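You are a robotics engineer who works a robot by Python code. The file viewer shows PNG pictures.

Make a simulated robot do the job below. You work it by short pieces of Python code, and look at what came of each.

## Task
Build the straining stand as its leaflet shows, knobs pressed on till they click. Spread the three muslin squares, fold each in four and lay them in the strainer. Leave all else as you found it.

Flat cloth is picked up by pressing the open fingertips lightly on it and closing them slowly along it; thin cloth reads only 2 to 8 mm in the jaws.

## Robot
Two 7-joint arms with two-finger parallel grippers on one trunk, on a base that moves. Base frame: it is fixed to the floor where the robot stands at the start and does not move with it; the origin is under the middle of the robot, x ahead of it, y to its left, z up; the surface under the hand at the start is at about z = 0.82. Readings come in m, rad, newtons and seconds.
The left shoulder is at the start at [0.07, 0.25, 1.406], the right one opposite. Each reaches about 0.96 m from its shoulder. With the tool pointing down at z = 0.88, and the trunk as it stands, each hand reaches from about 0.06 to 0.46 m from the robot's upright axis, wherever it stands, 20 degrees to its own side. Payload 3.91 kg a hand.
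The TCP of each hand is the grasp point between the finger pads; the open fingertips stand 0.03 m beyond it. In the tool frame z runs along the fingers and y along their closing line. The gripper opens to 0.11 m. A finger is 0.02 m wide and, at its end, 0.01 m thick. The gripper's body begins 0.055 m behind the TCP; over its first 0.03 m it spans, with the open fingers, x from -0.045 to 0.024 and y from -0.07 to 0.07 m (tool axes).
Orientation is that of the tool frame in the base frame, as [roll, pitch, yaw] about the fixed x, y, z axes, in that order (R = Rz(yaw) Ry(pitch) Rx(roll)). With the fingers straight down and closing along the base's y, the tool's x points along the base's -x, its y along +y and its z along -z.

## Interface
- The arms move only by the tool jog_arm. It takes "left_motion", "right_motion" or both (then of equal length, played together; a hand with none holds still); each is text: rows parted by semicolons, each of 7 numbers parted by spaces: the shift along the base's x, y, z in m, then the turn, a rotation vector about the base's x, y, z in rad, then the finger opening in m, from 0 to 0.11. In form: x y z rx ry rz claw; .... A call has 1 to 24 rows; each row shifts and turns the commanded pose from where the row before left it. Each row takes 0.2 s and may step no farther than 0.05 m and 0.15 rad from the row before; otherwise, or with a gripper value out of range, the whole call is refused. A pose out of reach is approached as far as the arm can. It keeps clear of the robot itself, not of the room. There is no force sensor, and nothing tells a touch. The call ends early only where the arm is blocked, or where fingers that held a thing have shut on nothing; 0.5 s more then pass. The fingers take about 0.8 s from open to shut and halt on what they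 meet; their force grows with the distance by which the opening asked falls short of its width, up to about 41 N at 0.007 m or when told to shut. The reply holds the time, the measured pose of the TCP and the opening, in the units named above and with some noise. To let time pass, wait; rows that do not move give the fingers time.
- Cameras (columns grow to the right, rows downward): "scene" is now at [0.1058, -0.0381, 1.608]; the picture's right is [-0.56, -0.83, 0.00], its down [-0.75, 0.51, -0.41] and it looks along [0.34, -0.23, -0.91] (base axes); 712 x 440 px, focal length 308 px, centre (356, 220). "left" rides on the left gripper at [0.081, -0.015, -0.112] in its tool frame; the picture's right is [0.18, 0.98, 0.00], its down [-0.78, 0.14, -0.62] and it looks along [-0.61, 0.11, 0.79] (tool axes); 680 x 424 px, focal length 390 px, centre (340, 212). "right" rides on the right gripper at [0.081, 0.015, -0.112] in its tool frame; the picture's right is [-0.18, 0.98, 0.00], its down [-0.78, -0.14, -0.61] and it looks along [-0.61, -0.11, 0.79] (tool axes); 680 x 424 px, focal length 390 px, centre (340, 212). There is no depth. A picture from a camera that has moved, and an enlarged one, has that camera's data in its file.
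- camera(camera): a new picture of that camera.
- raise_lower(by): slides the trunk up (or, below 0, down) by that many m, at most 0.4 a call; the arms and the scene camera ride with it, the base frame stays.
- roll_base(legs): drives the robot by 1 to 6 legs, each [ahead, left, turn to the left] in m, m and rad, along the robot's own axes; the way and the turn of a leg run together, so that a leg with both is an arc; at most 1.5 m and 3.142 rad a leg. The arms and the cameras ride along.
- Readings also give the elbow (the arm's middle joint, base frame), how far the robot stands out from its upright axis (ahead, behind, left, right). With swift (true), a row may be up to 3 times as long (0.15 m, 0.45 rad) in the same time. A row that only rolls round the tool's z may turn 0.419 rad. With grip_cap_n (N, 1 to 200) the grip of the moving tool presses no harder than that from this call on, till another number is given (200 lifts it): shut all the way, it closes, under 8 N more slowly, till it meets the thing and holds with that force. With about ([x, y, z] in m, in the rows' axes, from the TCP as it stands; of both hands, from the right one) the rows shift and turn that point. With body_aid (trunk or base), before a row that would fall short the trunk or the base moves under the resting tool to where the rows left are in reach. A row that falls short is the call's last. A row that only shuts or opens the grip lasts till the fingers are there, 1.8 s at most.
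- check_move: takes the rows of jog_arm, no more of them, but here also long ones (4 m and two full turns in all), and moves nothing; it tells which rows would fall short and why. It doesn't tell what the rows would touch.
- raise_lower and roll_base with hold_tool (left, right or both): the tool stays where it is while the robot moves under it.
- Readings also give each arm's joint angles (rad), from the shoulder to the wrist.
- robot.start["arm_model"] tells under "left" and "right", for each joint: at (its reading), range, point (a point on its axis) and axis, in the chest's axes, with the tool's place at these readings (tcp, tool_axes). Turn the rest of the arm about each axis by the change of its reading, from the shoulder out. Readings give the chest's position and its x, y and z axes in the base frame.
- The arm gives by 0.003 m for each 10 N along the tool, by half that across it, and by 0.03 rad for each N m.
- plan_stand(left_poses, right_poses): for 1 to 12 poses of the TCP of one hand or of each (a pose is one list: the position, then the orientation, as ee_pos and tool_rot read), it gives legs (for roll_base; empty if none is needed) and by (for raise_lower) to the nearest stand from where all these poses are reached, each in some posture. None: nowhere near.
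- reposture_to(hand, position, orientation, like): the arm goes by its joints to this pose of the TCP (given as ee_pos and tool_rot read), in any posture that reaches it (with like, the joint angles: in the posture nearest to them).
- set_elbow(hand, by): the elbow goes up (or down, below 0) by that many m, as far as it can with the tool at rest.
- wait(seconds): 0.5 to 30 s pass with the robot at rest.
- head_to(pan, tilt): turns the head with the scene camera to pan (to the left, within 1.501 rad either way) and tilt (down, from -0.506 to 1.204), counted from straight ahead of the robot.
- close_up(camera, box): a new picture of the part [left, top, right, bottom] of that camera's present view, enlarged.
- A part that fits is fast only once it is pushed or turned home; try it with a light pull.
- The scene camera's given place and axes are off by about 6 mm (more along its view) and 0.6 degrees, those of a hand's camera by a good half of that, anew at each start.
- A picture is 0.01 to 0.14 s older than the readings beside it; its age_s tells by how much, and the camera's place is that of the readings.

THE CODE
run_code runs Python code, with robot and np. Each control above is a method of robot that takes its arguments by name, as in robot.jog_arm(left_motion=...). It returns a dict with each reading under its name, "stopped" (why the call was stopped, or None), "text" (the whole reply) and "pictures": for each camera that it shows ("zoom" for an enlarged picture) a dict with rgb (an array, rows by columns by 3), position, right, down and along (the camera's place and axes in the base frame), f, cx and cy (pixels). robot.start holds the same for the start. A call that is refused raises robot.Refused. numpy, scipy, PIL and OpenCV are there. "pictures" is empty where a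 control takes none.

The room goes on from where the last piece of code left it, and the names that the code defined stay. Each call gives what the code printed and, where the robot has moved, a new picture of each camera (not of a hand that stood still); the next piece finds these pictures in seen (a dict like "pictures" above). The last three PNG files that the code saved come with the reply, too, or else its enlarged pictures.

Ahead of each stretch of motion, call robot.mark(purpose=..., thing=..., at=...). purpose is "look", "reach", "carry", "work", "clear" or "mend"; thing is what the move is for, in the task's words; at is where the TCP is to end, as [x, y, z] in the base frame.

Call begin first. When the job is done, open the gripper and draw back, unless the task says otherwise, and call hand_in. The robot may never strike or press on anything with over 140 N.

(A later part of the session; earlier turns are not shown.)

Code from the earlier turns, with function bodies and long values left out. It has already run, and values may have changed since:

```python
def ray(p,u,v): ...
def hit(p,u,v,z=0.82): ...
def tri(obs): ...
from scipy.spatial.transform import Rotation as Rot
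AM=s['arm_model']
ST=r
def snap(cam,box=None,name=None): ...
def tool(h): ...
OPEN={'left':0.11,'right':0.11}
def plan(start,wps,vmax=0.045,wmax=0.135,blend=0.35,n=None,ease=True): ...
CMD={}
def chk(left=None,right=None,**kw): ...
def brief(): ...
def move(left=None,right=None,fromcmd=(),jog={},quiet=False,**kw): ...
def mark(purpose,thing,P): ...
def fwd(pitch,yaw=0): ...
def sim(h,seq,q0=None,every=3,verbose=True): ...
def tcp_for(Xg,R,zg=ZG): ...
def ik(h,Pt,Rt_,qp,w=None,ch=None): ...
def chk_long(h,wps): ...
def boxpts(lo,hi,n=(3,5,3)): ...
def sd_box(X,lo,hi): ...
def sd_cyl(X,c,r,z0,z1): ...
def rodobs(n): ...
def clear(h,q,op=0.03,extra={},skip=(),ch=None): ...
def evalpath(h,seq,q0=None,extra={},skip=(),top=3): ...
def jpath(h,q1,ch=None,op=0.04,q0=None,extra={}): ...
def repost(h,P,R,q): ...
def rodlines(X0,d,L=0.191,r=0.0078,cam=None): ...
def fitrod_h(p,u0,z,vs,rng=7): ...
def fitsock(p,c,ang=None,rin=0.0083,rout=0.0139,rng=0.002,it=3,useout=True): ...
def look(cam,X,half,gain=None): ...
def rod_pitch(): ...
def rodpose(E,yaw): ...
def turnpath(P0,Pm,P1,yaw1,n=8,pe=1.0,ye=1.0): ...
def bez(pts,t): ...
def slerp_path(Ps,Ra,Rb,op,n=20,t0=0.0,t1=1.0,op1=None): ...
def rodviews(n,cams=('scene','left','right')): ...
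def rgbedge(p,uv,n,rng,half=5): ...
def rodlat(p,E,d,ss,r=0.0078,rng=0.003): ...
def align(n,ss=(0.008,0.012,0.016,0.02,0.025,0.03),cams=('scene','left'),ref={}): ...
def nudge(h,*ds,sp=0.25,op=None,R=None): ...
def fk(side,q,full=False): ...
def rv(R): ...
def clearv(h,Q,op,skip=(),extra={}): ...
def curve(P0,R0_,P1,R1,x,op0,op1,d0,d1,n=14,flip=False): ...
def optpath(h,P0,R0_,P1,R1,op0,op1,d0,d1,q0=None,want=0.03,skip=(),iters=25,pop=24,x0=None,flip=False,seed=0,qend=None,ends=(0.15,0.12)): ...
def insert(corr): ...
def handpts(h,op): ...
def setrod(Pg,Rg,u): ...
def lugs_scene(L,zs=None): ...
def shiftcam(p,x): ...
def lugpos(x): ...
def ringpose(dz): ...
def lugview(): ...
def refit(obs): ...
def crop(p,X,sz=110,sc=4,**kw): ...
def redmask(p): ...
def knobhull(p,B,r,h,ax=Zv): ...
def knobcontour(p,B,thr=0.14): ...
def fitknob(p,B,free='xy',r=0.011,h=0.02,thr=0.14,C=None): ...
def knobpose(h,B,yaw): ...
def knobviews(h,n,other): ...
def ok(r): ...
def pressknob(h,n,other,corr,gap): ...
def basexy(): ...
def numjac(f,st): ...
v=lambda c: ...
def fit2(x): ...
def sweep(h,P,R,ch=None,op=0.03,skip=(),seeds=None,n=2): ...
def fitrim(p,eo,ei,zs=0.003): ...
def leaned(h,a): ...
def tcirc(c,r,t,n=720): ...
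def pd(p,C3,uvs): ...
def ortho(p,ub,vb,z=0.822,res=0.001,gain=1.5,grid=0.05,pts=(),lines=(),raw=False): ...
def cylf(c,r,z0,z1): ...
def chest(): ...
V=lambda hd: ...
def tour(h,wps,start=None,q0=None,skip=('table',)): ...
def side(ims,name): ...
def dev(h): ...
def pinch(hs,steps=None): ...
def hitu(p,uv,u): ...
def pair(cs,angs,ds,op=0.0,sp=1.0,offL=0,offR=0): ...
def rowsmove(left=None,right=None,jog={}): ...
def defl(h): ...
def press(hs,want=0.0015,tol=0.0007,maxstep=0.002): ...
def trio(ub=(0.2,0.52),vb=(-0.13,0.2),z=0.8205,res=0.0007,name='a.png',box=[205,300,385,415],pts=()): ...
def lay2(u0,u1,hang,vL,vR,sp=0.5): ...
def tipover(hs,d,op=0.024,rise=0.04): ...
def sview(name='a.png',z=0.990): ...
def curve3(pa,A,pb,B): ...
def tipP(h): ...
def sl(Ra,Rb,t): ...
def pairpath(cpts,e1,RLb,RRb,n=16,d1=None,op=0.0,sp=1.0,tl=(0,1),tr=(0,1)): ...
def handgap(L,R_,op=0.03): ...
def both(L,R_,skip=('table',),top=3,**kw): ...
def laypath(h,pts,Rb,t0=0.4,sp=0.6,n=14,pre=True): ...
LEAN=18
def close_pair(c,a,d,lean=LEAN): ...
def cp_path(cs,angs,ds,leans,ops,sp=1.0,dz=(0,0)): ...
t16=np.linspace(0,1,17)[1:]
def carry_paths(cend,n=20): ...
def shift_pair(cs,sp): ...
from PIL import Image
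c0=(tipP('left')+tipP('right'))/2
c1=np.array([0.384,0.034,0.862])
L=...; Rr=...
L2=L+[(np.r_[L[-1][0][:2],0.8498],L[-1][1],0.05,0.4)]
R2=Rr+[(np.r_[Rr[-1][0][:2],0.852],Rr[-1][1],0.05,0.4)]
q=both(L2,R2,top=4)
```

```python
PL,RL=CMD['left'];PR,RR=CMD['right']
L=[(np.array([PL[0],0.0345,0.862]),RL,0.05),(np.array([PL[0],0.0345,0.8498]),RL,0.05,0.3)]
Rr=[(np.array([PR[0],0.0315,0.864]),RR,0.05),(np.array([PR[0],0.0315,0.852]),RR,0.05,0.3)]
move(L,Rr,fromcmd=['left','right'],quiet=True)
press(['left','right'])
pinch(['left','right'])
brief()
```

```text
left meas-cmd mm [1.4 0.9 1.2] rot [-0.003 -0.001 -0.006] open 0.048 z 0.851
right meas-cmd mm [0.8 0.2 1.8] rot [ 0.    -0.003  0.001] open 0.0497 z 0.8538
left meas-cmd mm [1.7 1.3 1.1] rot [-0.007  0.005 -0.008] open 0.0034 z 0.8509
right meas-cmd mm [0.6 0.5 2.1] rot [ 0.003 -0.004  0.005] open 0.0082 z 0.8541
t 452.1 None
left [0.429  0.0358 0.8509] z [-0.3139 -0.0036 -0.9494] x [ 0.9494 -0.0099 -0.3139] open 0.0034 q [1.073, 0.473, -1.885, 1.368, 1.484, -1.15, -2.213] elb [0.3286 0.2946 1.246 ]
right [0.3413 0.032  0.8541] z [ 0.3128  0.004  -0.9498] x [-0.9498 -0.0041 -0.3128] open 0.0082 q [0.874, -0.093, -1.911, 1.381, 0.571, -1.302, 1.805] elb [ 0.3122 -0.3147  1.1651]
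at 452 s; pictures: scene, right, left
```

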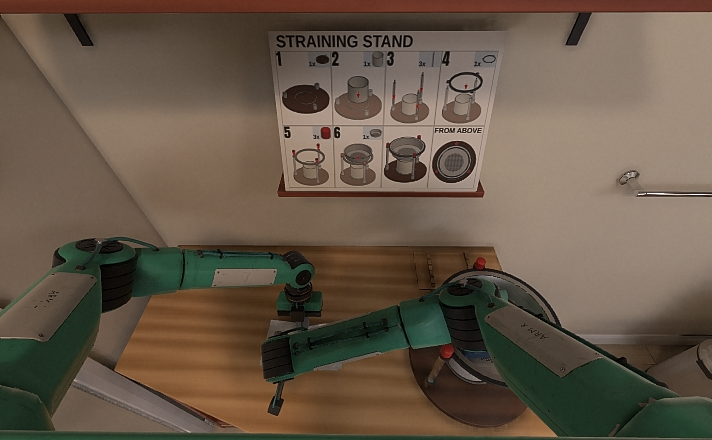

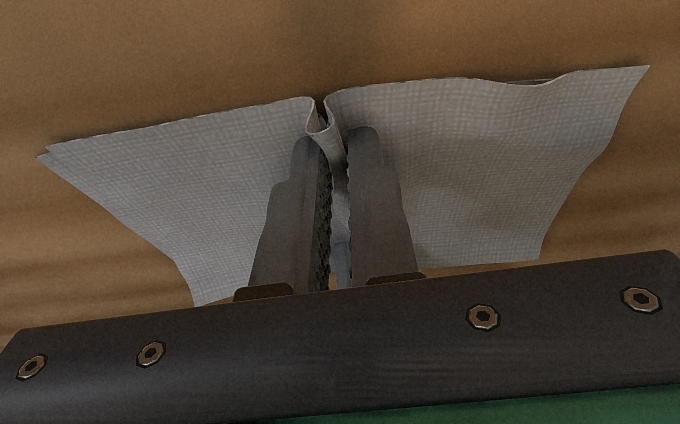

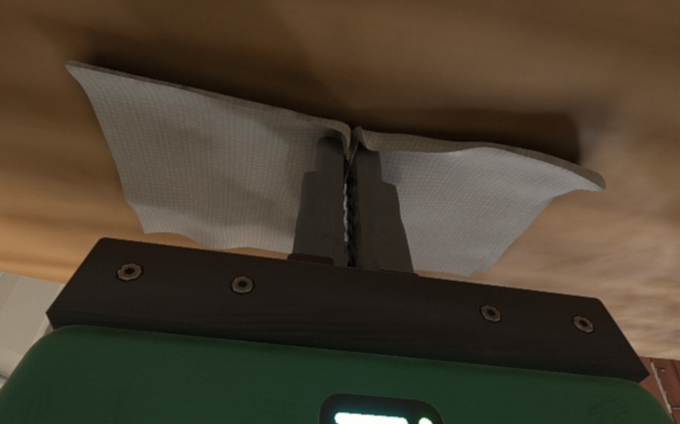

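```python
a=snap('left',[250,90,450,280]);b=snap('right',[230,70,430,290])
side([Image.fromarray(a['rgb']),Image.fromarray(b['rgb'])],'a.png')
brief()
```

```text
left [0.429  0.0358 0.8509] z [-0.3139 -0.0036 -0.9494] x [ 0.9494 -0.0099 -0.3139] open 0.0034 q [1.073, 0.473, -1.885, 1.368, 1.484, -1.15, -2.213] elb [0.3286 0.2946 1.246 ]
right [0.3413 0.032  0.8541] z [ 0.3128  0.004  -0.9498] x [-0.9498 -0.0041 -0.3128] open 0.0082 q [0.874, -0.093, -1.911, 1.381, 0.571, -1.302, 1.805] elb [ 0.3122 -0.3147  1.1651]
at 452 s; pictures: a.png
```

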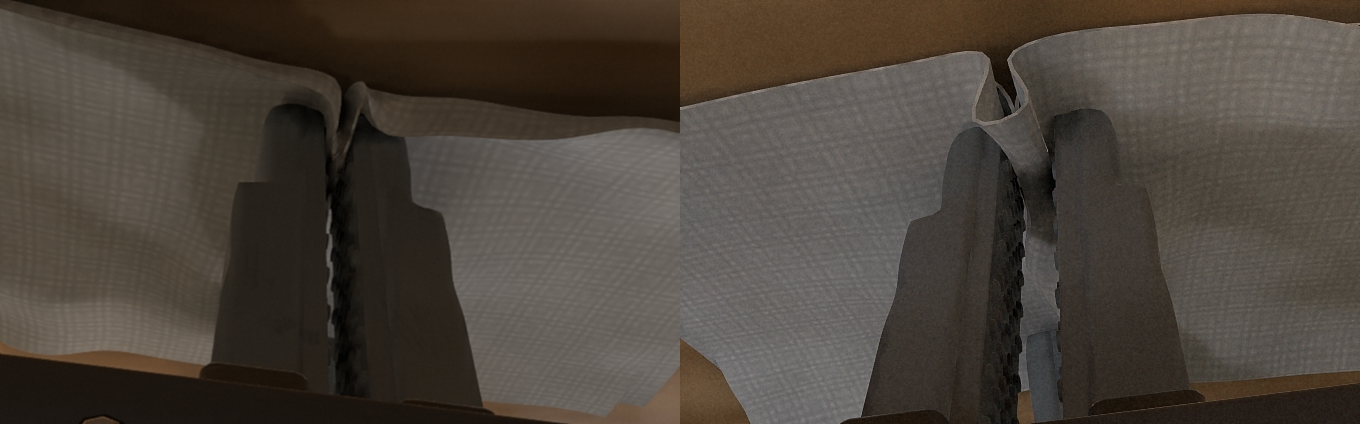

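```python
mark('work','white muslin square',[0.427,0.034,0.985])
PL,RL=CMD['left'];PR,RR=CMD['right']
L=[(PL+[0,0,0.012],RL,0,0.15),(PL+[0,0,0.135],RL,0,0.45)];Rr=[(PR+[0,0,0.012],RR,0,0.15),(PR+[0,0,0.135],RR,0,0.45)]
move(L,Rr,fromcmd=['left','right'])
a=snap('left',[230,0,470,230]);b=snap('right',[220,0,460,230])
side([Image.fromarray(a['rgb']),Image.fromarray(b['rgb'])],'a.png')
```

```text
9 rows, t 454.3
left [0.4288 0.036  0.984 ] z [-0.3139 -0.0042 -0.9494] x [ 0.9494 -0.0088 -0.3139] open 0.0034 q [1.264, 0.6, -1.833, 1.67, 1.55, -1.311, -2.079] elb [0.3336 0.3388 1.3159]
right [0.3419 0.0319 0.987 ] z [ 0.311   0.0022 -0.9504] x [-0.9504 -0.0046 -0.311 ] open 0.0077 q [1.035, -0.054, -1.785, 1.677, 0.707, -1.548, 1.834] elb [ 0.3525 -0.3302  1.2169]
at 455 s; pictures: scene, right, left, a.png
```

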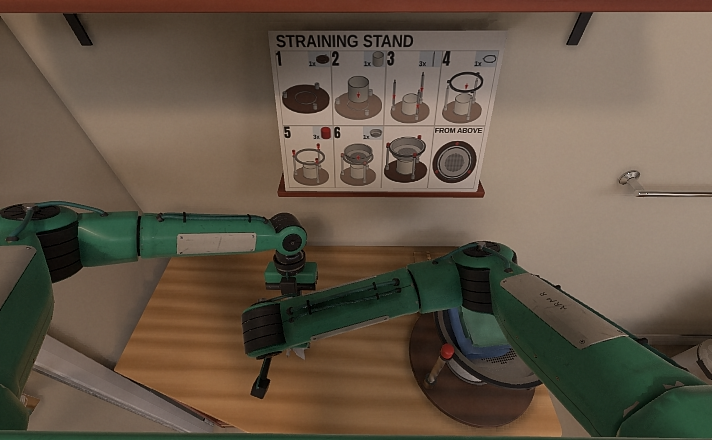

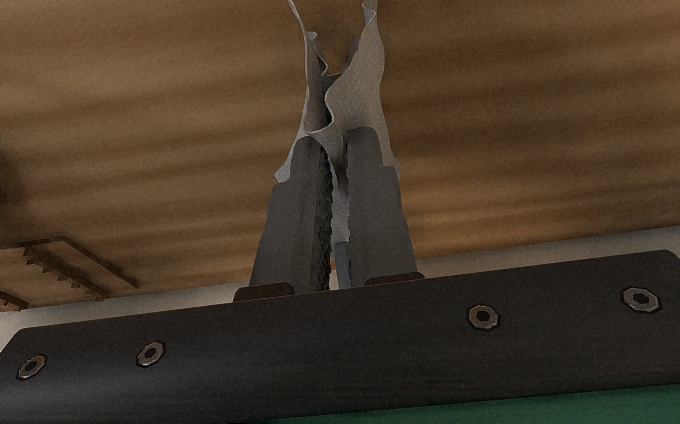

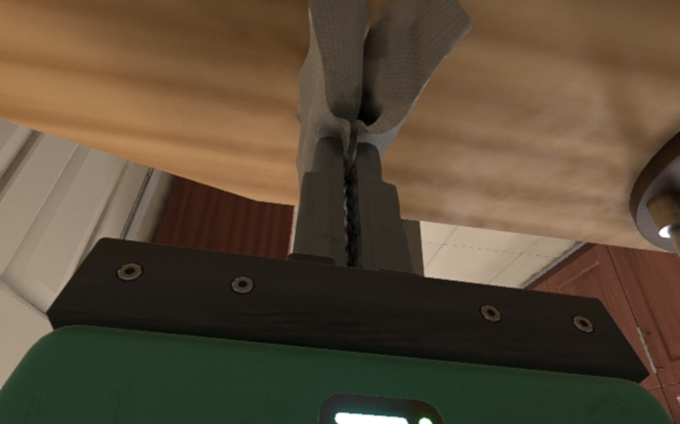

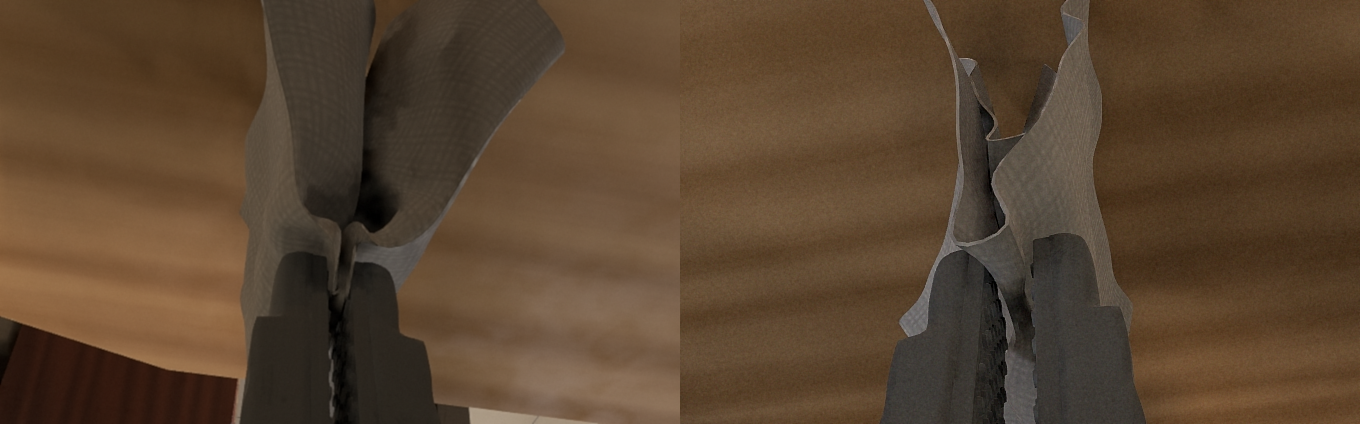

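```python
pr=snap('right');pl=snap('left')
def rayT(p,uv):
    a=hit(p,uv,0.9) if False else None
print({k:(v if k!='rgb' else v.shape) for k,v in pr.items()})
print(tipP('left'),tipP('right'))
ps=snap('scene',[235,290,355,380]);Image.fromarray(ps['rgb']).save('a.png')
b=snap('right',[270,0,410,140]);Image.fromarray(b['rgb']).save('b.png')
```

```text
{'position': array([0.2443, 0.0444, 1.0567]), 'right': array([0.1681, 0.9839, 0.0596]), 'down': array([ 0.5457, -0.1433,  0.8256]), 'along': array([ 0.8209, -0.1063, -0.5611]), 'f': 389.6, 'cx': 340.0, 'cy': 212.0, 'age_s': 0.051, 'rgb': (424, 680, 3), 'cam': 'right', 'tool': (array([0.3414, 0.0321, 0.9872]), array([[-0.9511, -0.0054,  0.3089],
       [-0.0046,  1.    ,  0.0031],
       [-0.3089,  0.0015, -0.9511]])), 'raw': {'position': array([0.2299, 0.046 , 1.0683]), 'right': array([0.1642, 0.9848, 0.0561]), 'down': array([ 0.5475, -0.1383,  0.8253]), 'along': array([ 0.8205, -0.1049, -0.5619])}}
[0.418  0.0345 0.9563] [0.35   0.0315 0.9585]
at 455 s; pictures: a.png, b.png
```

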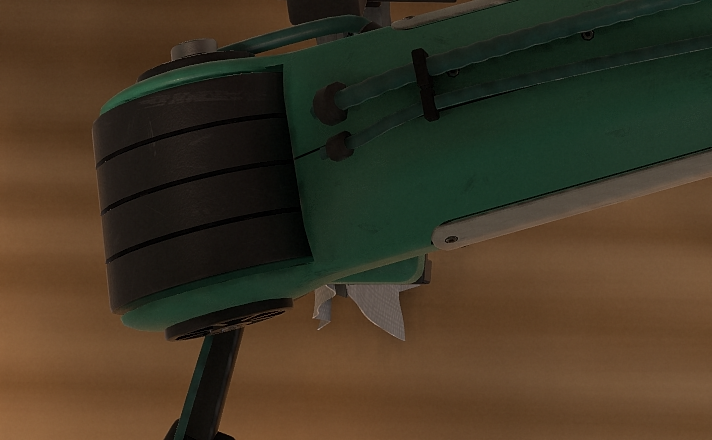

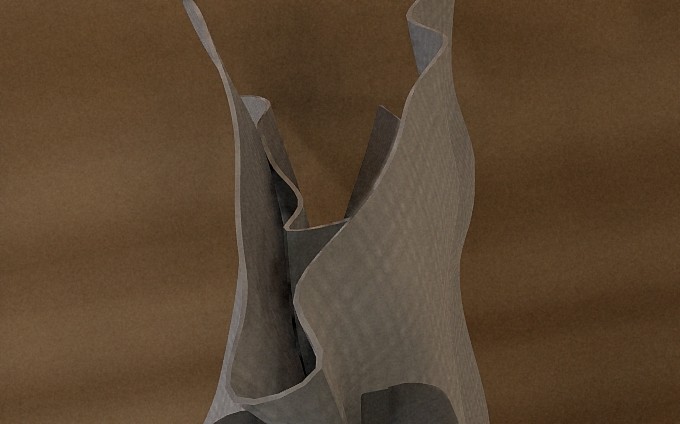

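```python
Lp=np.array([0.418,0.0345,0.965])
def sph(p,uv,c,r):
    d=ray(p,*uv);d=d/np.linalg.norm(d);o=p['position'];b=(c-o)@d;disc=r*r-np.sum((o+b*d-c)**2)
    if disc<0: return ('miss',np.round(o+b*d,3),round(float(np.linalg.norm(o+b*d-c)),3))
    return [np.round(o+(b+s*np.sqrt(disc))*d,3) for s in (-1,1)]
print('inner loop',sph(b,(315,228),Lp,0.093))
print('inner corners',sph(b,(262,100),Lp,0.15),sph(b,(383,106),Lp,0.15))
print('outer loop',sph(b,(275,400),Lp,0.093))
for uv in ((315,228),(262,100),(383,106),(275,400)):
    print(uv,[np.round(hit(b,*uv,z),3) for z in (0.96,0.92,0.88,0.85,0.82)])
print('left cam corner',[np.round(hit(pl,470,27,z),3) for z in (0.9,0.88,0.86,0.84)])
print('scene corners',[np.round(hit(ps,405,340,z),3) for z in (0.88,0.86,0.84)],[np.round(hit(ps,318,330,z),3) for z in (0.88,0.86,0.84)])
```

```text
inner loop [array([0.328, 0.034, 0.943]), array([0.37 , 0.029, 0.886])]
inner corners [array([0.274, 0.039, 1.007]), array([0.385, 0.018, 0.82 ])] [array([0.275, 0.044, 1.008]), array([0.393, 0.043, 0.817])]
outer loop [array([0.325, 0.029, 0.972]), array([0.418, 0.012, 0.875])]
(315, 228) [array([0.315, 0.036, 0.96 ]), array([0.345, 0.032, 0.92 ]), array([0.374, 0.028, 0.88 ]), array([0.396, 0.026, 0.85 ]), array([0.418, 0.023, 0.82 ])]
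(262, 100) [array([0.302, 0.034, 0.96 ]), array([0.325, 0.029, 0.92 ]), array([0.349, 0.025, 0.88 ]), array([0.367, 0.021, 0.85 ]), array([0.384, 0.018, 0.82 ])]
(383, 106) [array([0.304, 0.044, 0.96 ]), array([0.329, 0.044, 0.92 ]), array([0.354, 0.043, 0.88 ]), array([0.372, 0.043, 0.85 ]), array([0.391, 0.043, 0.82 ])]
(275, 400) [array([0.336, 0.027, 0.96 ]), array([0.375, 0.02 , 0.92 ]), array([0.413, 0.013, 0.88 ]), array([0.441, 0.007, 0.85 ]), array([0.47 , 0.002, 0.82 ])]
left cam corner [array([ 0.455, -0.012,  0.9  ]), array([ 0.444, -0.019,  0.88 ]), array([ 0.434, -0.027,  0.86 ]), array([ 0.423, -0.035,  0.84 ])]
scene corners [array([0.333, 0.011, 0.88 ]), array([0.339, 0.015, 0.86 ]), array([0.346, 0.018, 0.84 ])] [array([0.337, 0.055, 0.88 ]), array([0.344, 0.059, 0.86 ]), array([0.35 , 0.064, 0.84 ])]
at 455 s; pictures: none, as the robot has not moved
```

```python
PR,RR=CMD['right'];PL,RL=CMD['left']
tgt=PR+[0.005,0.001,-0.028]
mark('mend','white muslin square',tgt)
W=[(PR+[0.001,0,-0.008],RR,0),(PR+[0.002,0,-0.014],RR,0),(PR+[0.0025,0,-0.016],RR,0.016),(PR+[0.003,0.0005,-0.018],RR,0.03),(PR+[0.004,0.001,-0.023],RR,0.044),(tgt,RR,0.046)]
rowsmove(right=W);brief()
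pr=snap('right');b=snap('right',[220,0,460,230]);Image.fromarray(b['rgb']).save('b.png')
a=snap('left',[230,0,470,230]);Image.fromarray(a['rgb']).save('a.png')
```

```text
t 457.1
left [0.4287 0.0361 0.9837] z [-0.3139 -0.0043 -0.9495] x [ 0.9494 -0.0092 -0.3138] open 0.0034 q [1.262, 0.599, -1.833, 1.67, 1.55, -1.311, -2.079] elb [0.3342 0.338  1.316 ]
right [0.3468 0.0331 0.9584] z [ 0.3146  0.0012 -0.9492] x [-0.9492  0.0019 -0.3146] open 0.0466 q [0.997, -0.059, -1.806, 1.613, 0.667, -1.497, 1.822] elb [ 0.3441 -0.3289  1.2041]
at 457 s; pictures: scene, right, b.png, a.png
```

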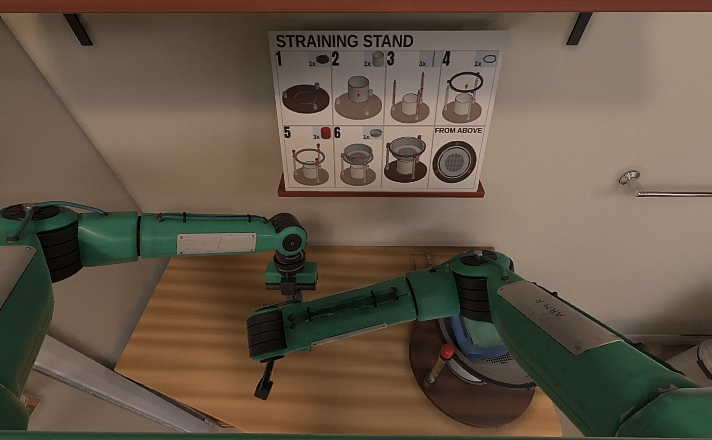

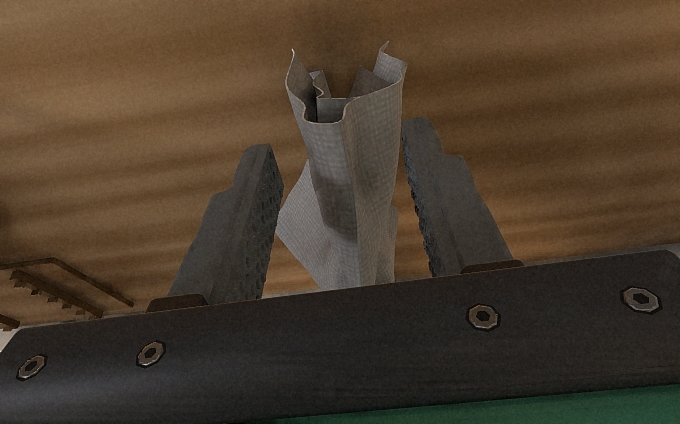

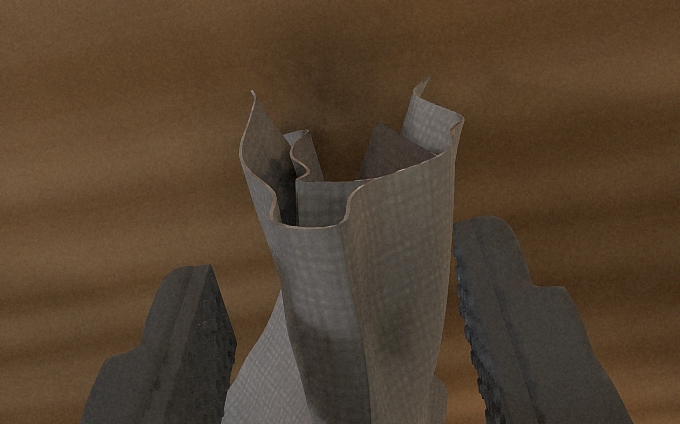

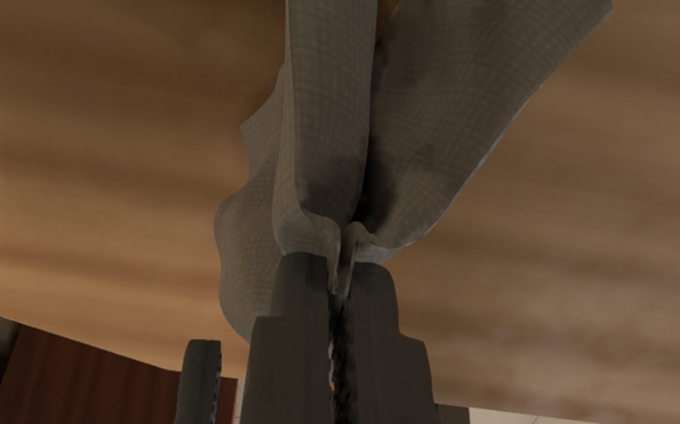

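```python
b2=b
print('outer loop',sph(b2,(307,226),Lp,0.095))
print('inner loop',sph(b2,(325,182),Lp,0.093))
for uv in ((307,226),(325,182),(252,92),(428,78),(300,131),(382,124),(462,120),(243,155)):
    print(uv,[np.round(hit(b2,*uv,z),3) for z in (0.94,0.92,0.90,0.88,0.85,0.82)])
print('left cam features')
for uv in ((240,127),(217,210),(250,335)):
    print(uv,[np.round(hit(a,*uv,z),3) for z in (0.94,0.92,0.90,0.88,0.85,0.82)])
print('left outer corner',tri([(a,(240,127)),(b2,(428,78))]))
print('left outer bulge',tri([(a,(217,210)),(b2,(462,120))]))
print(tipP('right'))
```

```text
outer loop [array([0.325, 0.033, 0.945]), array([0.389, 0.021, 0.875])]
inner loop [array([0.334, 0.035, 0.925]), array([0.363, 0.031, 0.89 ])]
(307, 226) [array([0.33 , 0.032, 0.94 ]), array([0.348, 0.029, 0.92 ]), array([0.367, 0.025, 0.9  ]), array([0.385, 0.022, 0.88 ]), array([0.412, 0.017, 0.85 ]), array([0.44 , 0.012, 0.82 ])]
(325, 182) [array([0.322, 0.036, 0.94 ]), array([0.338, 0.034, 0.92 ]), array([0.355, 0.032, 0.9  ]), array([0.371, 0.03 , 0.88 ]), array([0.396, 0.026, 0.85 ]), array([0.421, 0.023, 0.82 ])]
(252, 92) [array([0.305, 0.03 , 0.94 ]), array([0.317, 0.026, 0.92 ]), array([0.33 , 0.022, 0.9  ]), array([0.343, 0.019, 0.88 ]), array([0.362, 0.013, 0.85 ]), array([0.381, 0.007, 0.82 ])]
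(428, 78) [array([0.308, 0.053, 0.94 ]), array([0.321, 0.055, 0.92 ]), array([0.334, 0.057, 0.9  ]), array([0.348, 0.058, 0.88 ]), array([0.368, 0.061, 0.85 ]), array([0.388, 0.063, 0.82 ])]
(300, 131) [array([0.312, 0.035, 0.94 ]), array([0.326, 0.032, 0.92 ]), array([0.341, 0.03 , 0.9  ]), array([0.355, 0.027, 0.88 ]), array([0.376, 0.023, 0.85 ]), array([0.398, 0.019, 0.82 ])]
(382, 124) [array([0.313, 0.046, 0.94 ]), array([0.328, 0.046, 0.92 ]), array([0.343, 0.046, 0.9  ]), array([0.357, 0.046, 0.88 ]), array([0.379, 0.046, 0.85 ]), array([0.401, 0.046, 0.82 ])]
(462, 120) [array([0.315, 0.058, 0.94 ]), array([0.33, 0.06, 0.92]), array([0.345, 0.063, 0.9  ]), array([0.36 , 0.065, 0.88 ]), array([0.383, 0.069, 0.85 ]), array([0.406, 0.073, 0.82 ])]
(243, 155) [array([0.314, 0.026, 0.94 ]), array([0.329, 0.021, 0.92 ]), array([0.344, 0.016, 0.9  ]), array([0.359, 0.012, 0.88 ]), array([0.381, 0.005, 0.85 ]), array([ 0.403, -0.002,  0.82 ])]
left cam features
(240, 127) [array([0.449, 0.06 , 0.94 ]), array([0.434, 0.061, 0.92 ]), array([0.419, 0.063, 0.9  ]), array([0.404, 0.064, 0.88 ]), array([0.382, 0.066, 0.85 ]), array([0.36 , 0.068, 0.82 ])]
(217, 210) [array([0.426, 0.064, 0.94 ]), array([0.407, 0.066, 0.92 ]), array([0.389, 0.068, 0.9  ]), array([0.37 , 0.069, 0.88 ]), array([0.343, 0.072, 0.85 ]), array([0.315, 0.075, 0.82 ])]
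(250, 335) [array([0.382, 0.053, 0.94 ]), array([0.356, 0.053, 0.92 ]), array([0.331, 0.053, 0.9  ]), array([0.305, 0.053, 0.88 ]), array([0.267, 0.054, 0.85 ]), array([0.229, 0.054, 0.82 ])]
left outer corner (array([0.3747, 0.0639, 0.8396]), [array([6.7, 0.7]), array([ 8.6, -1.5])])
left outer bulge (array([0.3651, 0.0681, 0.874 ]), [array([5.5, 0.3]), array([ 7.8, -1.1])])
[0.355  0.0325 0.9305]
at 457 s; pictures: none, as the robot has not moved
```

```python
for lean in (18,30,36,42,48):
    R=fwd(lean,0);tip=np.array([0.368,0.0345,0.914]);P=tip-0.03*R[:,2]
    print(lean,P)
    S=plan((*CMD['right'],OPEN['right']),[(P,R,0.05)])
    evalpath('right',S,top=4,skip=())
print(AM['right']['range'])
```

```text
18 [0.3587 0.0345 0.9425]
   rows 1 err 0.000 jmargin [1.98 0.34 0.75 0.96 2.19 0.56 1.22] qend [ 0.99 -0.06 -1.81  1.55  0.67 -1.45  1.79] elb [ 0.34 -0.33  1.2 ] [(('fore', 'r2'), 0.084), (('upper', 'r2'), 0.087), (('fing', 'table'), 0.091), (('upper', 'strainer'), 0.1)]
30 [0.353  0.0345 0.94  ]
   rows 2 err 0.000 jmargin [1.97 0.32 0.65 0.91 2.3  0.5  1.08] qend [ 0.98 -0.09 -1.91  1.59  0.46 -1.51  1.92] elb [ 0.34 -0.31  1.2 ] [(('fore', 'r2'), 0.079), (('upper', 'r2'), 0.083), (('fing', 'table'), 0.089), (('upper', 'strainer'), 0.098)]
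36 [0.3504 0.0345 0.9383]
   rows 4 err 0.000 jmargin [1.97 0.3  0.6  0.9  2.25 0.46 1.02] qend [ 0.98 -0.11 -1.96  1.59  0.36 -1.55  1.98] elb [ 0.34 -0.31  1.2 ] [(('fore', 'r2'), 0.075), (('upper', 'r2'), 0.079), (('fing', 'table'), 0.088), (('upper', 'strainer'), 0.096)]
42 [0.3479 0.0345 0.9363]
   rows 5 err 0.000 jmargin [1.97 0.27 0.55 0.9  2.25 0.42 0.96] qend [ 0.97 -0.13 -2.02  1.58  0.27 -1.59  2.04] elb [ 0.33 -0.3   1.19] [(('fore', 'r2'), 0.072), (('upper', 'r2'), 0.075), (('fing', 'table'), 0.087), (('upper', 'strainer'), 0.093)]
48 [0.3457 0.0345 0.9341]
   rows 5 err 0.000 jmargin [1.97 0.25 0.5  0.89 2.26 0.37 0.91] qend [ 0.96 -0.15 -2.07  1.56  0.18 -1.64  2.09] elb [ 0.33 -0.29  1.19] [(('fore', 'r2'), 0.069), (('upper', 'r2'), 0.071), (('fing', 'table'), 0.087), (('upper', 'strainer'), 0.089)]
[[-1.15192, 2.96706], [-0.40143, 2.56563], [-2.56563, 2.56563], [0.03491, 2.51327], [-2.86234, 2.86234], [-2.00713, 2.00713], [-3.00197, 3.00197]]
at 457 s; pictures: none, as the robot has not moved
```

```python
R=fwd(46,0);tip=np.array([0.365,0.0345,0.918]);P=tip-0.03*R[:,2]
R1=fwd(32,0);P1=np.array([0.357,0.0335,0.926])-0.03*R1[:,2]
mark('mend','white muslin square',P)
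move(right=[(P1,R1,0.052,0.8),(P,R,0.052,0.8)],fromcmd=['right'])
b3=snap('right',[220,0,460,230]);Image.fromarray(b3['rgb']).save('b.png')
a3=snap('left',[200,0,440,230]);Image.fromarray(a3['rgb']).save('a.png')
```

```text
6 rows, t 458.6
left [0.4286 0.0359 0.9837] z [-0.3139 -0.0041 -0.9494] x [ 0.9494 -0.0091 -0.3139] open 0.0034 q [1.26, 0.597, -1.834, 1.667, 1.55, -1.311, -2.08] elb [0.3342 0.3379 1.3169]
right [0.3442 0.0353 0.9388] z [ 0.7196 -0.0029 -0.6944] x [-0.6944  0.0009 -0.7196] open 0.0526 q [0.967, -0.155, -2.056, 1.578, 0.216, -1.641, 2.08] elb [ 0.3297 -0.2923  1.1951]
at 459 s; pictures: scene, right, b.png, a.png
```

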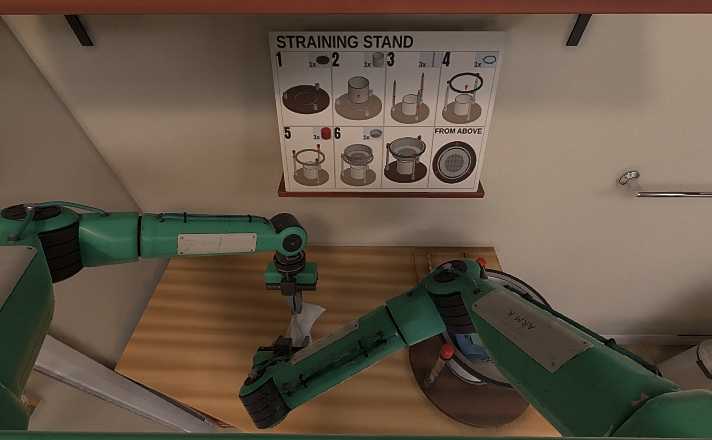

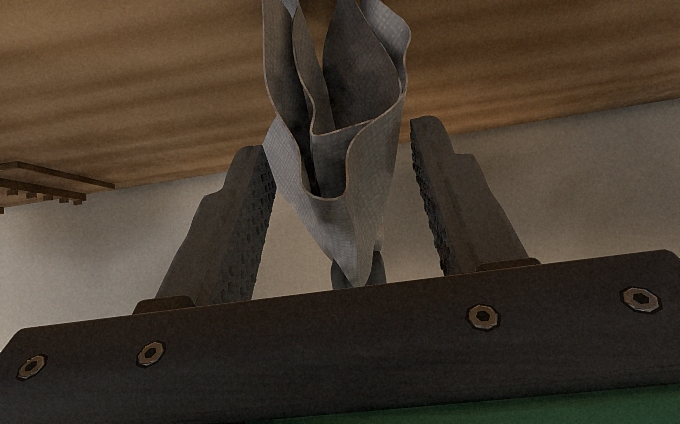

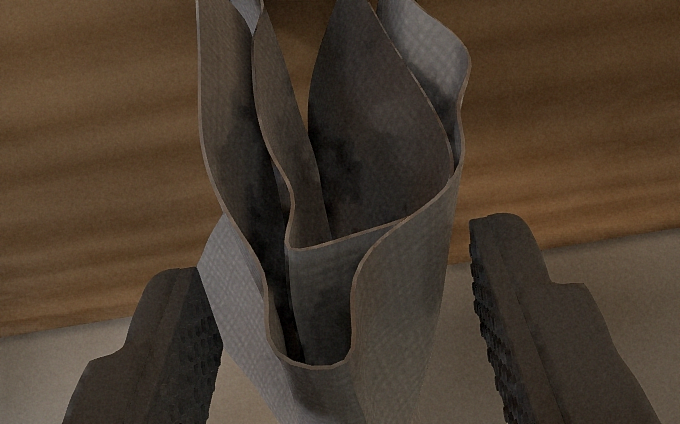

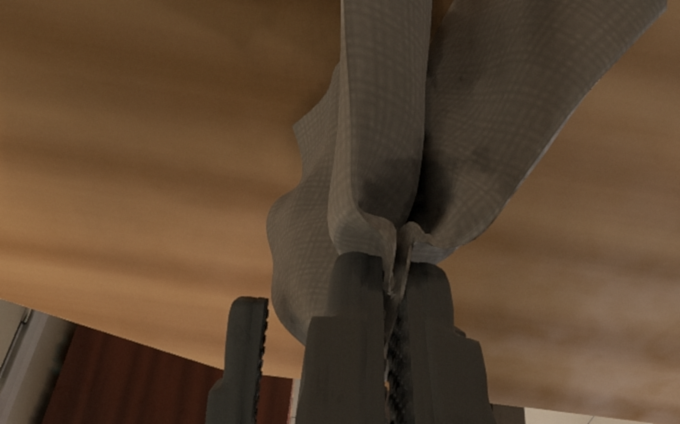

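```python
print('outer loop',tri([(b2,(307,226)),(b3,(315,367))]))
print('inner loop left kink',tri([(b2,(298,182)),(b3,(290,246))]))
print('outer kink R',tri([(b2,(350,195)),(b3,(356,275))]))
print('bulge',tri([(b2,(462,120)),(b3,(468,52))]))
print(tipP('right'),tipP('left'))
```

```text
outer loop (array([0.331 , 0.0325, 0.9387]), [array([ 4.8, -0.5]), array([-5.3,  0.8])])
inner loop left kink (array([0.3398, 0.0296, 0.9167]), [array([ 4.3, -0.4]), array([-5. ,  0.8])])
outer kink R (array([0.3393, 0.0396, 0.9235]), [array([ 5.7, -0.8]), array([-6.5,  1. ])])
bulge (array([0.3637, 0.0666, 0.8756]), [array([ 2.7, -0.7]), array([-3.4,  0.7])])
[0.365  0.0345 0.918 ] [0.418  0.0345 0.9563]
at 459 s; pictures: none, as the robot has not moved
```

```python
P,R=CMD['right'];P=P+[0.003,0.0015,-0.001]
rowsmove(right=[(P,R,0.044),(P,R,0.036),(P,R,0.028),(P,R,0.02),(P,R,0.013),(P,R,0)]);brief()
b4=snap('right',[220,0,460,230]);Image.fromarray(b4['rgb']).save('b.png')
a4=snap('left',[200,0,440,230]);Image.fromarray(a4['rgb']).save('a.png')
```

```text
t 465.5
left [0.4288 0.036  0.9837] z [-0.3139 -0.0041 -0.9494] x [ 0.9494 -0.009  -0.3139] open 0.0034 q [1.26, 0.599, -1.834, 1.667, 1.55, -1.311, -2.08] elb [0.3342 0.3379 1.3169]
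right [0.3479 0.0368 0.9377] z [ 0.7187  0.0018 -0.6953] x [-0.6953  0.0014 -0.7187] open 0.0034 q [0.967, -0.155, -2.053, 1.569, 0.215, -1.627, 2.073] elb [ 0.3297 -0.2923  1.1951]
at 466 s; pictures: scene, right, b.png, a.png
```

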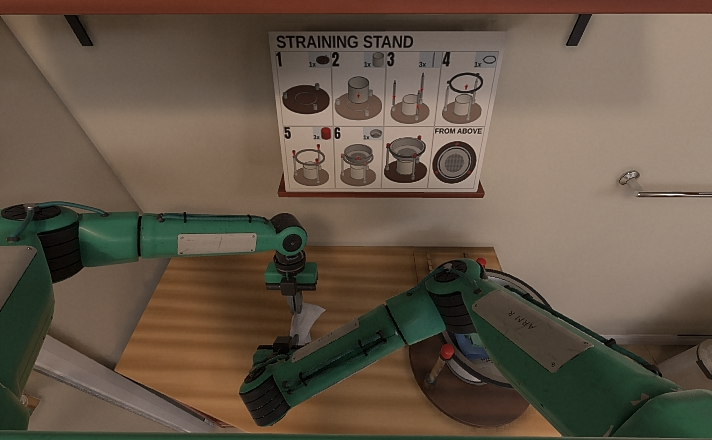

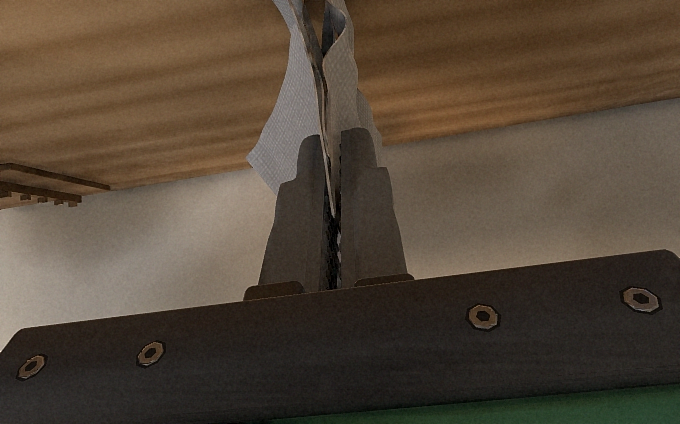

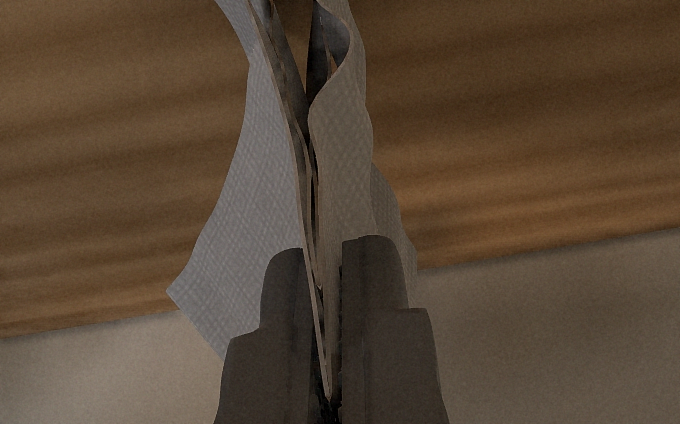

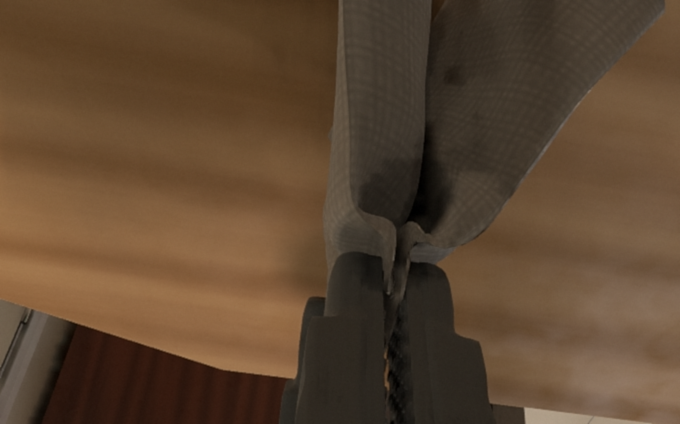

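```python
piv=np.array([0.414,0.0355,0.975]);t0=tipP('right');t1=np.array([0.3505,0.0345,0.9495])
a0=t0-piv;a1=t1-piv
th0,th1=np.arctan2(-a0[2],-a0[0]),np.arctan2(-a1[2],-a1[0]);r0,r1=np.hypot(a0[0],a0[2]),np.hypot(a1[0],a1[2])
W=[]
for t in (0.25,0.5,0.75,1):
    th=th0+(th1-th0)*t;r=r0+(r1-r0)*t;R=fwd(46-28*t,0)
    tip=np.array([piv[0]-r*np.cos(th),t0[1]+(t1[1]-t0[1])*t,piv[2]-r*np.sin(th)]);W.append((tip-0.03*R[:,2],R,0,0.7))
print(handgap([CMD['left']]*4,W,0.005))
mark('mend','white muslin square',W[-1][0])
move(right=W,fromcmd=['right'])
b4=snap('right');a4=snap('left');side([Image.fromarray(a4['rgb']),Image.fromarray(b4['rgb'])],'a.png')
```

```text
0.033
7 rows, t 467.2
left [0.4284 0.036  0.9837] z [-0.3155 -0.004  -0.9489] x [ 0.9489 -0.0091 -0.3154] open 0.0034 q [1.26, 0.599, -1.834, 1.669, 1.552, -1.311, -2.079] elb [0.3343 0.338  1.316 ]
right [0.3432 0.0348 0.9779] z [ 0.3108  0.0055 -0.9505] x [-0.9505 -0.0003 -0.3108] open 0.0034 q [1.019, -0.061, -1.791, 1.651, 0.691, -1.529, 1.831] elb [ 0.349  -0.3275  1.2129]
at 468 s; pictures: scene, right, a.png
```

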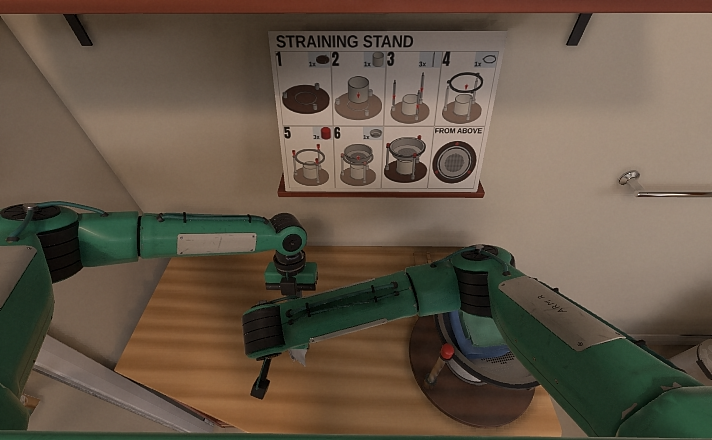

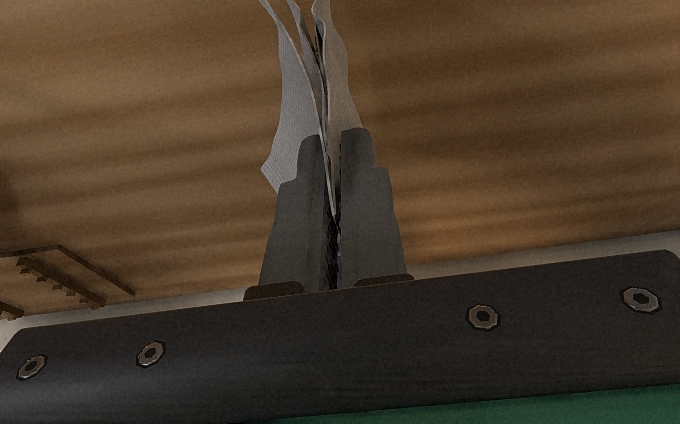

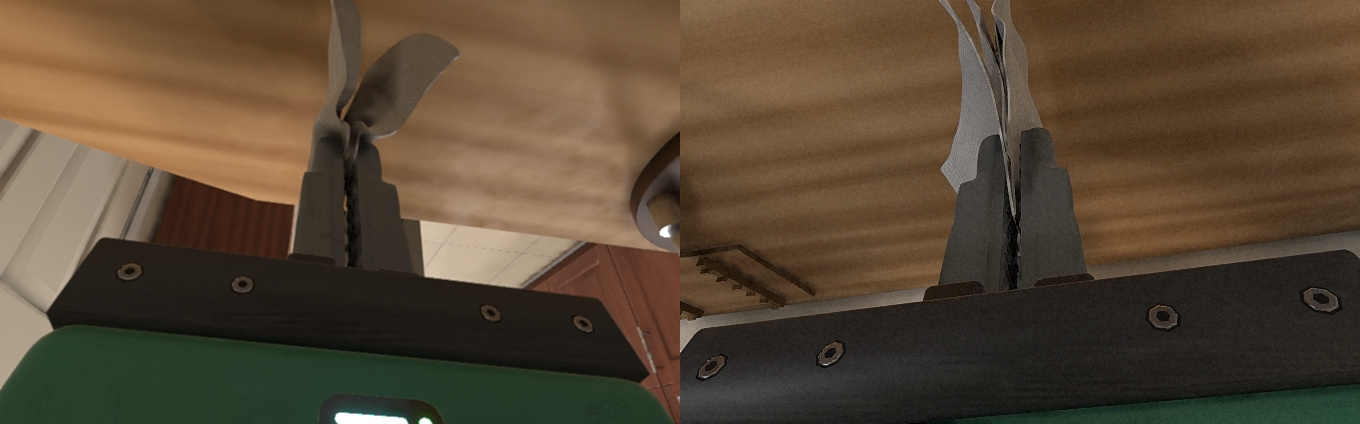

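```python
print('curl corner',tri([(a4,(459,51)),(b4,(261,170))]))
def carry2(cend,n=20):
    a,b=tipP('left'),tipP('right');c0=(a+b)/2;e0=a-b;W={'left':[],'right':[]};cs=[]
    for t in np.linspace(0,1,n+1)[1:]:
        c=bez([c0,c0+[-0.045,-0.02,0.19],[0.35,-0.12,1.22],[0.365,-0.37,1.22],[0.385,-0.41,1.20],cend],t);cs.append(c)
        Rz=Rot.from_euler('z',90*np.clip(t*1.6,0,1),degrees=True).as_matrix()
        for h,s in (('left',1),('right',-1)):
            R=Rz@CMD[h][1];W[h].append((c+s*Rz@e0/2-0.03*R[:,2],R,0,0.85))
    return W,np.array(cs)
cend=np.array([0.405,-0.404,1.14])
W,cs=carry2(cend);print(np.round(cs[6:],3))
q=both(W['left'],W['right'],skip=('table',),top=4)
# then the laying part
cl=[np.array([0.418,-0.404,1.118]),np.array([0.38,-0.404,1.06]),np.array([0.325,-0.404,1.02]),np.array([0.31,-0.404,1.02]),np.array([0.31,-0.404,1.11])]
for h in W:
    P,R=W[h][-1][:2];S=plan((P,R,0),[(P+c-cend,R,0.016) for c in cl]);evalpath(h,S,q0=q[h],top=5,skip=('table','strainer'))
```

```text
curl corner (array([ 0.4294, -0.023 ,  0.879 ]), [array([5.5, 2.4]), array([ 4.4, -2. ])])
[[ 0.355 -0.121  1.164]
 [ 0.357 -0.156  1.177]
 [ 0.359 -0.191  1.187]
 [ 0.361 -0.226  1.194]
 [ 0.364 -0.26   1.198]
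 [ 0.368 -0.292  1.2  ]
 [ 0.372 -0.32   1.199]
 [ 0.376 -0.345  1.197]
 [ 0.381 -0.366  1.192]
 [ 0.385 -0.382  1.185]
 [ 0.39  -0.394  1.176]
 [ 0.395 -0.401  1.166]
 [ 0.4   -0.404  1.154]
 [ 0.405 -0.404  1.14 ]]
   rows 19 err 0.000 jmargin [1.37 0.28 0.75 0.5  1.15 0.65 1.01] qend [ 1.5  -0.12 -1.69  1.5   1.49 -1.15  0.06] elb [0.41 0.07 1.39] [(('cam', 'ledge'), 0.03), (('upper', 'shelf'), 0.043), (('fore', 'ledge'), 0.056), (('wrist', 'ledge'), 0.057)]
   rows 19 err 0.000 jmargin [1.45 0.36 0.78 0.11 1.15 0.43 1.2 ] qend [ 1.43  1.32 -1.64  2.09  1.68 -1.19 -0.85] elb [ 0.13 -0.75  1.41] [(('fing', 'strainer'), 0.094), (('fore', 'shelf'), 0.1), (('wrist', 'shelf'), 0.101), (('fing', 'ring'), 0.108)]
hand gap 0.032
   rows 7 err 0.000 jmargin [1.5  0.24 0.7  0.8  1.39 0.88 2.66] qend [ 1.47 -0.15 -1.75  1.71  1.34 -1.13  0.34] elb [0.4  0.05 1.38] [(('fing', 'ring'), 0.03), (('body', 'r2'), 0.043), (('fing', 'r2'), 0.047), (('body', 'ring'), 0.06), (('cam', 'r2'), 0.067)]
   rows 7 err 0.000 jmargin [1.57 1.07 0.78 0.19 1.21 0.85 2.13] qend [ 1.34  1.49 -1.7   2.32  1.54 -1.09 -0.79] elb [ 0.06 -0.76  1.41] [(('fing', 'ring'), 0.029), (('body', 'r3'), 0.04), (('fing', 'r3'), 0.048), (('body', 'ring'), 0.054), (('cam', 'r3'), 0.059)]
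at 468 s; pictures: none, as the robot has not moved
```

```python
r=chk(W['left'],W['right'],fromcmd=['left','right'])
if ok(r):
    mark('carry','white muslin square',[0.325,-0.36,1.05])
    move(**W,fromcmd=['left','right'])
    ps=snap('scene',[420,260,580,400]);Image.fromarray(ps['rgb']).save('a.png')
```

```text
19 rows: every row is in reach
19 rows, t 472.4
left [ 0.4077 -0.3595  1.1718] z [-0.0029 -0.3144 -0.9493] x [ 0.0061  0.9493 -0.3144] open 0.0031 q [1.506, -0.099, -1.688, 1.525, 1.489, -1.138, 0.059] elb [0.4067 0.0691 1.3979]
right [ 0.4067 -0.4484  1.1645] z [-0.0049  0.3111 -0.9504] x [ 0.0028 -0.9504 -0.3111] open 0.0034 q [1.405, 1.311, -1.609, 2.098, 1.669, -1.203, -0.836] elb [ 0.133  -0.7528  1.406 ]
at 472 s; pictures: scene, right, left, a.png
```

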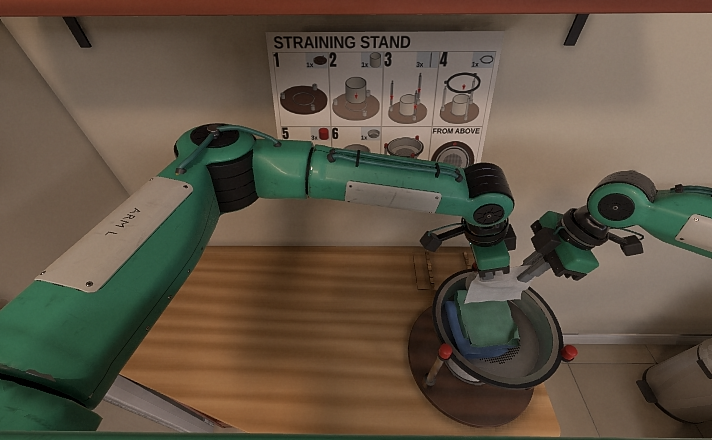

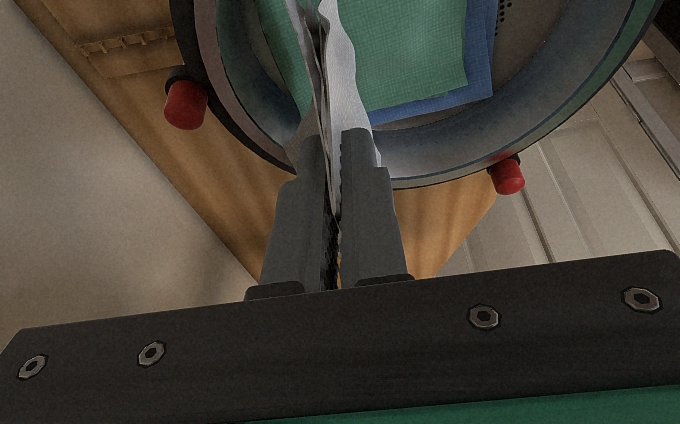

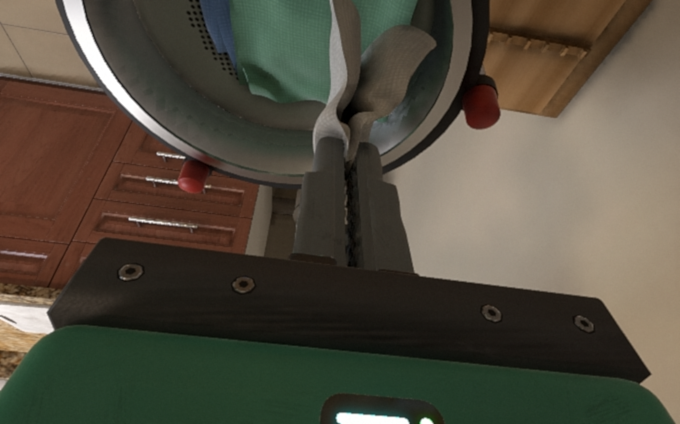

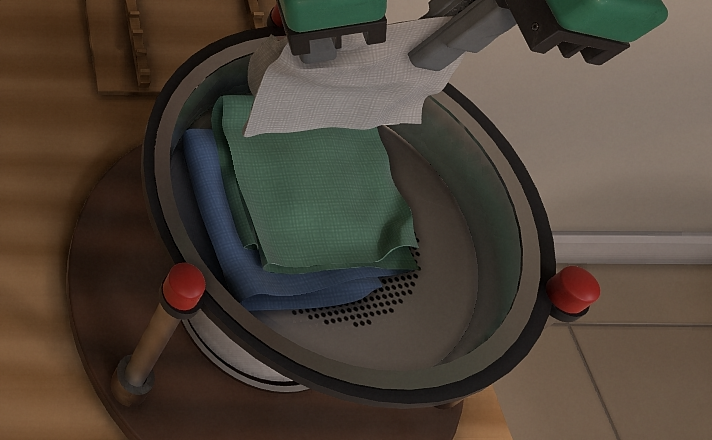

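```python
pl=snap('left');pr=snap('right')
def hitu(p,uv,u):
    d=ray(p,*uv);o=p['position'];return o+d*(u-o[0])/d[0]
for uv in ((245,136),(421,122),(330,126)):
    print(uv,[np.round(hitu(ps,uv,u),3) for u in (0.395,0.405,0.415)])
print('curl',[np.round(hit(pl,436,43,z),3) for z in (1.07,1.06,1.05,1.04)])
for uv in ((225,97),(262,268),(416,270),(380,127),(185,130),(250,310)):
    print('stack',uv,np.round(hit(ps,*uv,1.003),3))
print(tipP('left'),tipP('right'))
side([Image.fromarray(snap('left',[280,0,480,160])['rgb']),Image.fromarray(snap('right',[230,0,430,160])['rgb'])],'b.png')
```

```text
(245, 136) [array([ 0.395, -0.346,  1.05 ]), array([ 0.405, -0.353,  1.031]), array([ 0.415, -0.36 ,  1.012])]
(421, 122) [array([ 0.395, -0.456,  1.071]), array([ 0.405, -0.467,  1.053]), array([ 0.415, -0.477,  1.034])]
(330, 126) [array([ 0.395, -0.399,  1.065]), array([ 0.405, -0.407,  1.046]), array([ 0.415, -0.416,  1.028])]
curl [array([ 0.448, -0.354,  1.07 ]), array([ 0.451, -0.36 ,  1.06 ]), array([ 0.455, -0.365,  1.05 ]), array([ 0.458, -0.371,  1.04 ])]
stack (225, 97) [ 0.452 -0.356  1.003]
stack (262, 268) [ 0.324 -0.353  1.003]
stack (416, 270) [ 0.324 -0.454  1.003]
stack (380, 127) [ 0.428 -0.464  1.003]
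stack (185, 130) [ 0.424 -0.321  1.003]
stack (250, 310) [ 0.297 -0.339  1.003]
[ 0.405  -0.3702  1.1434] [ 0.405  -0.4378  1.1366]
at 472 s; pictures: b.png
```

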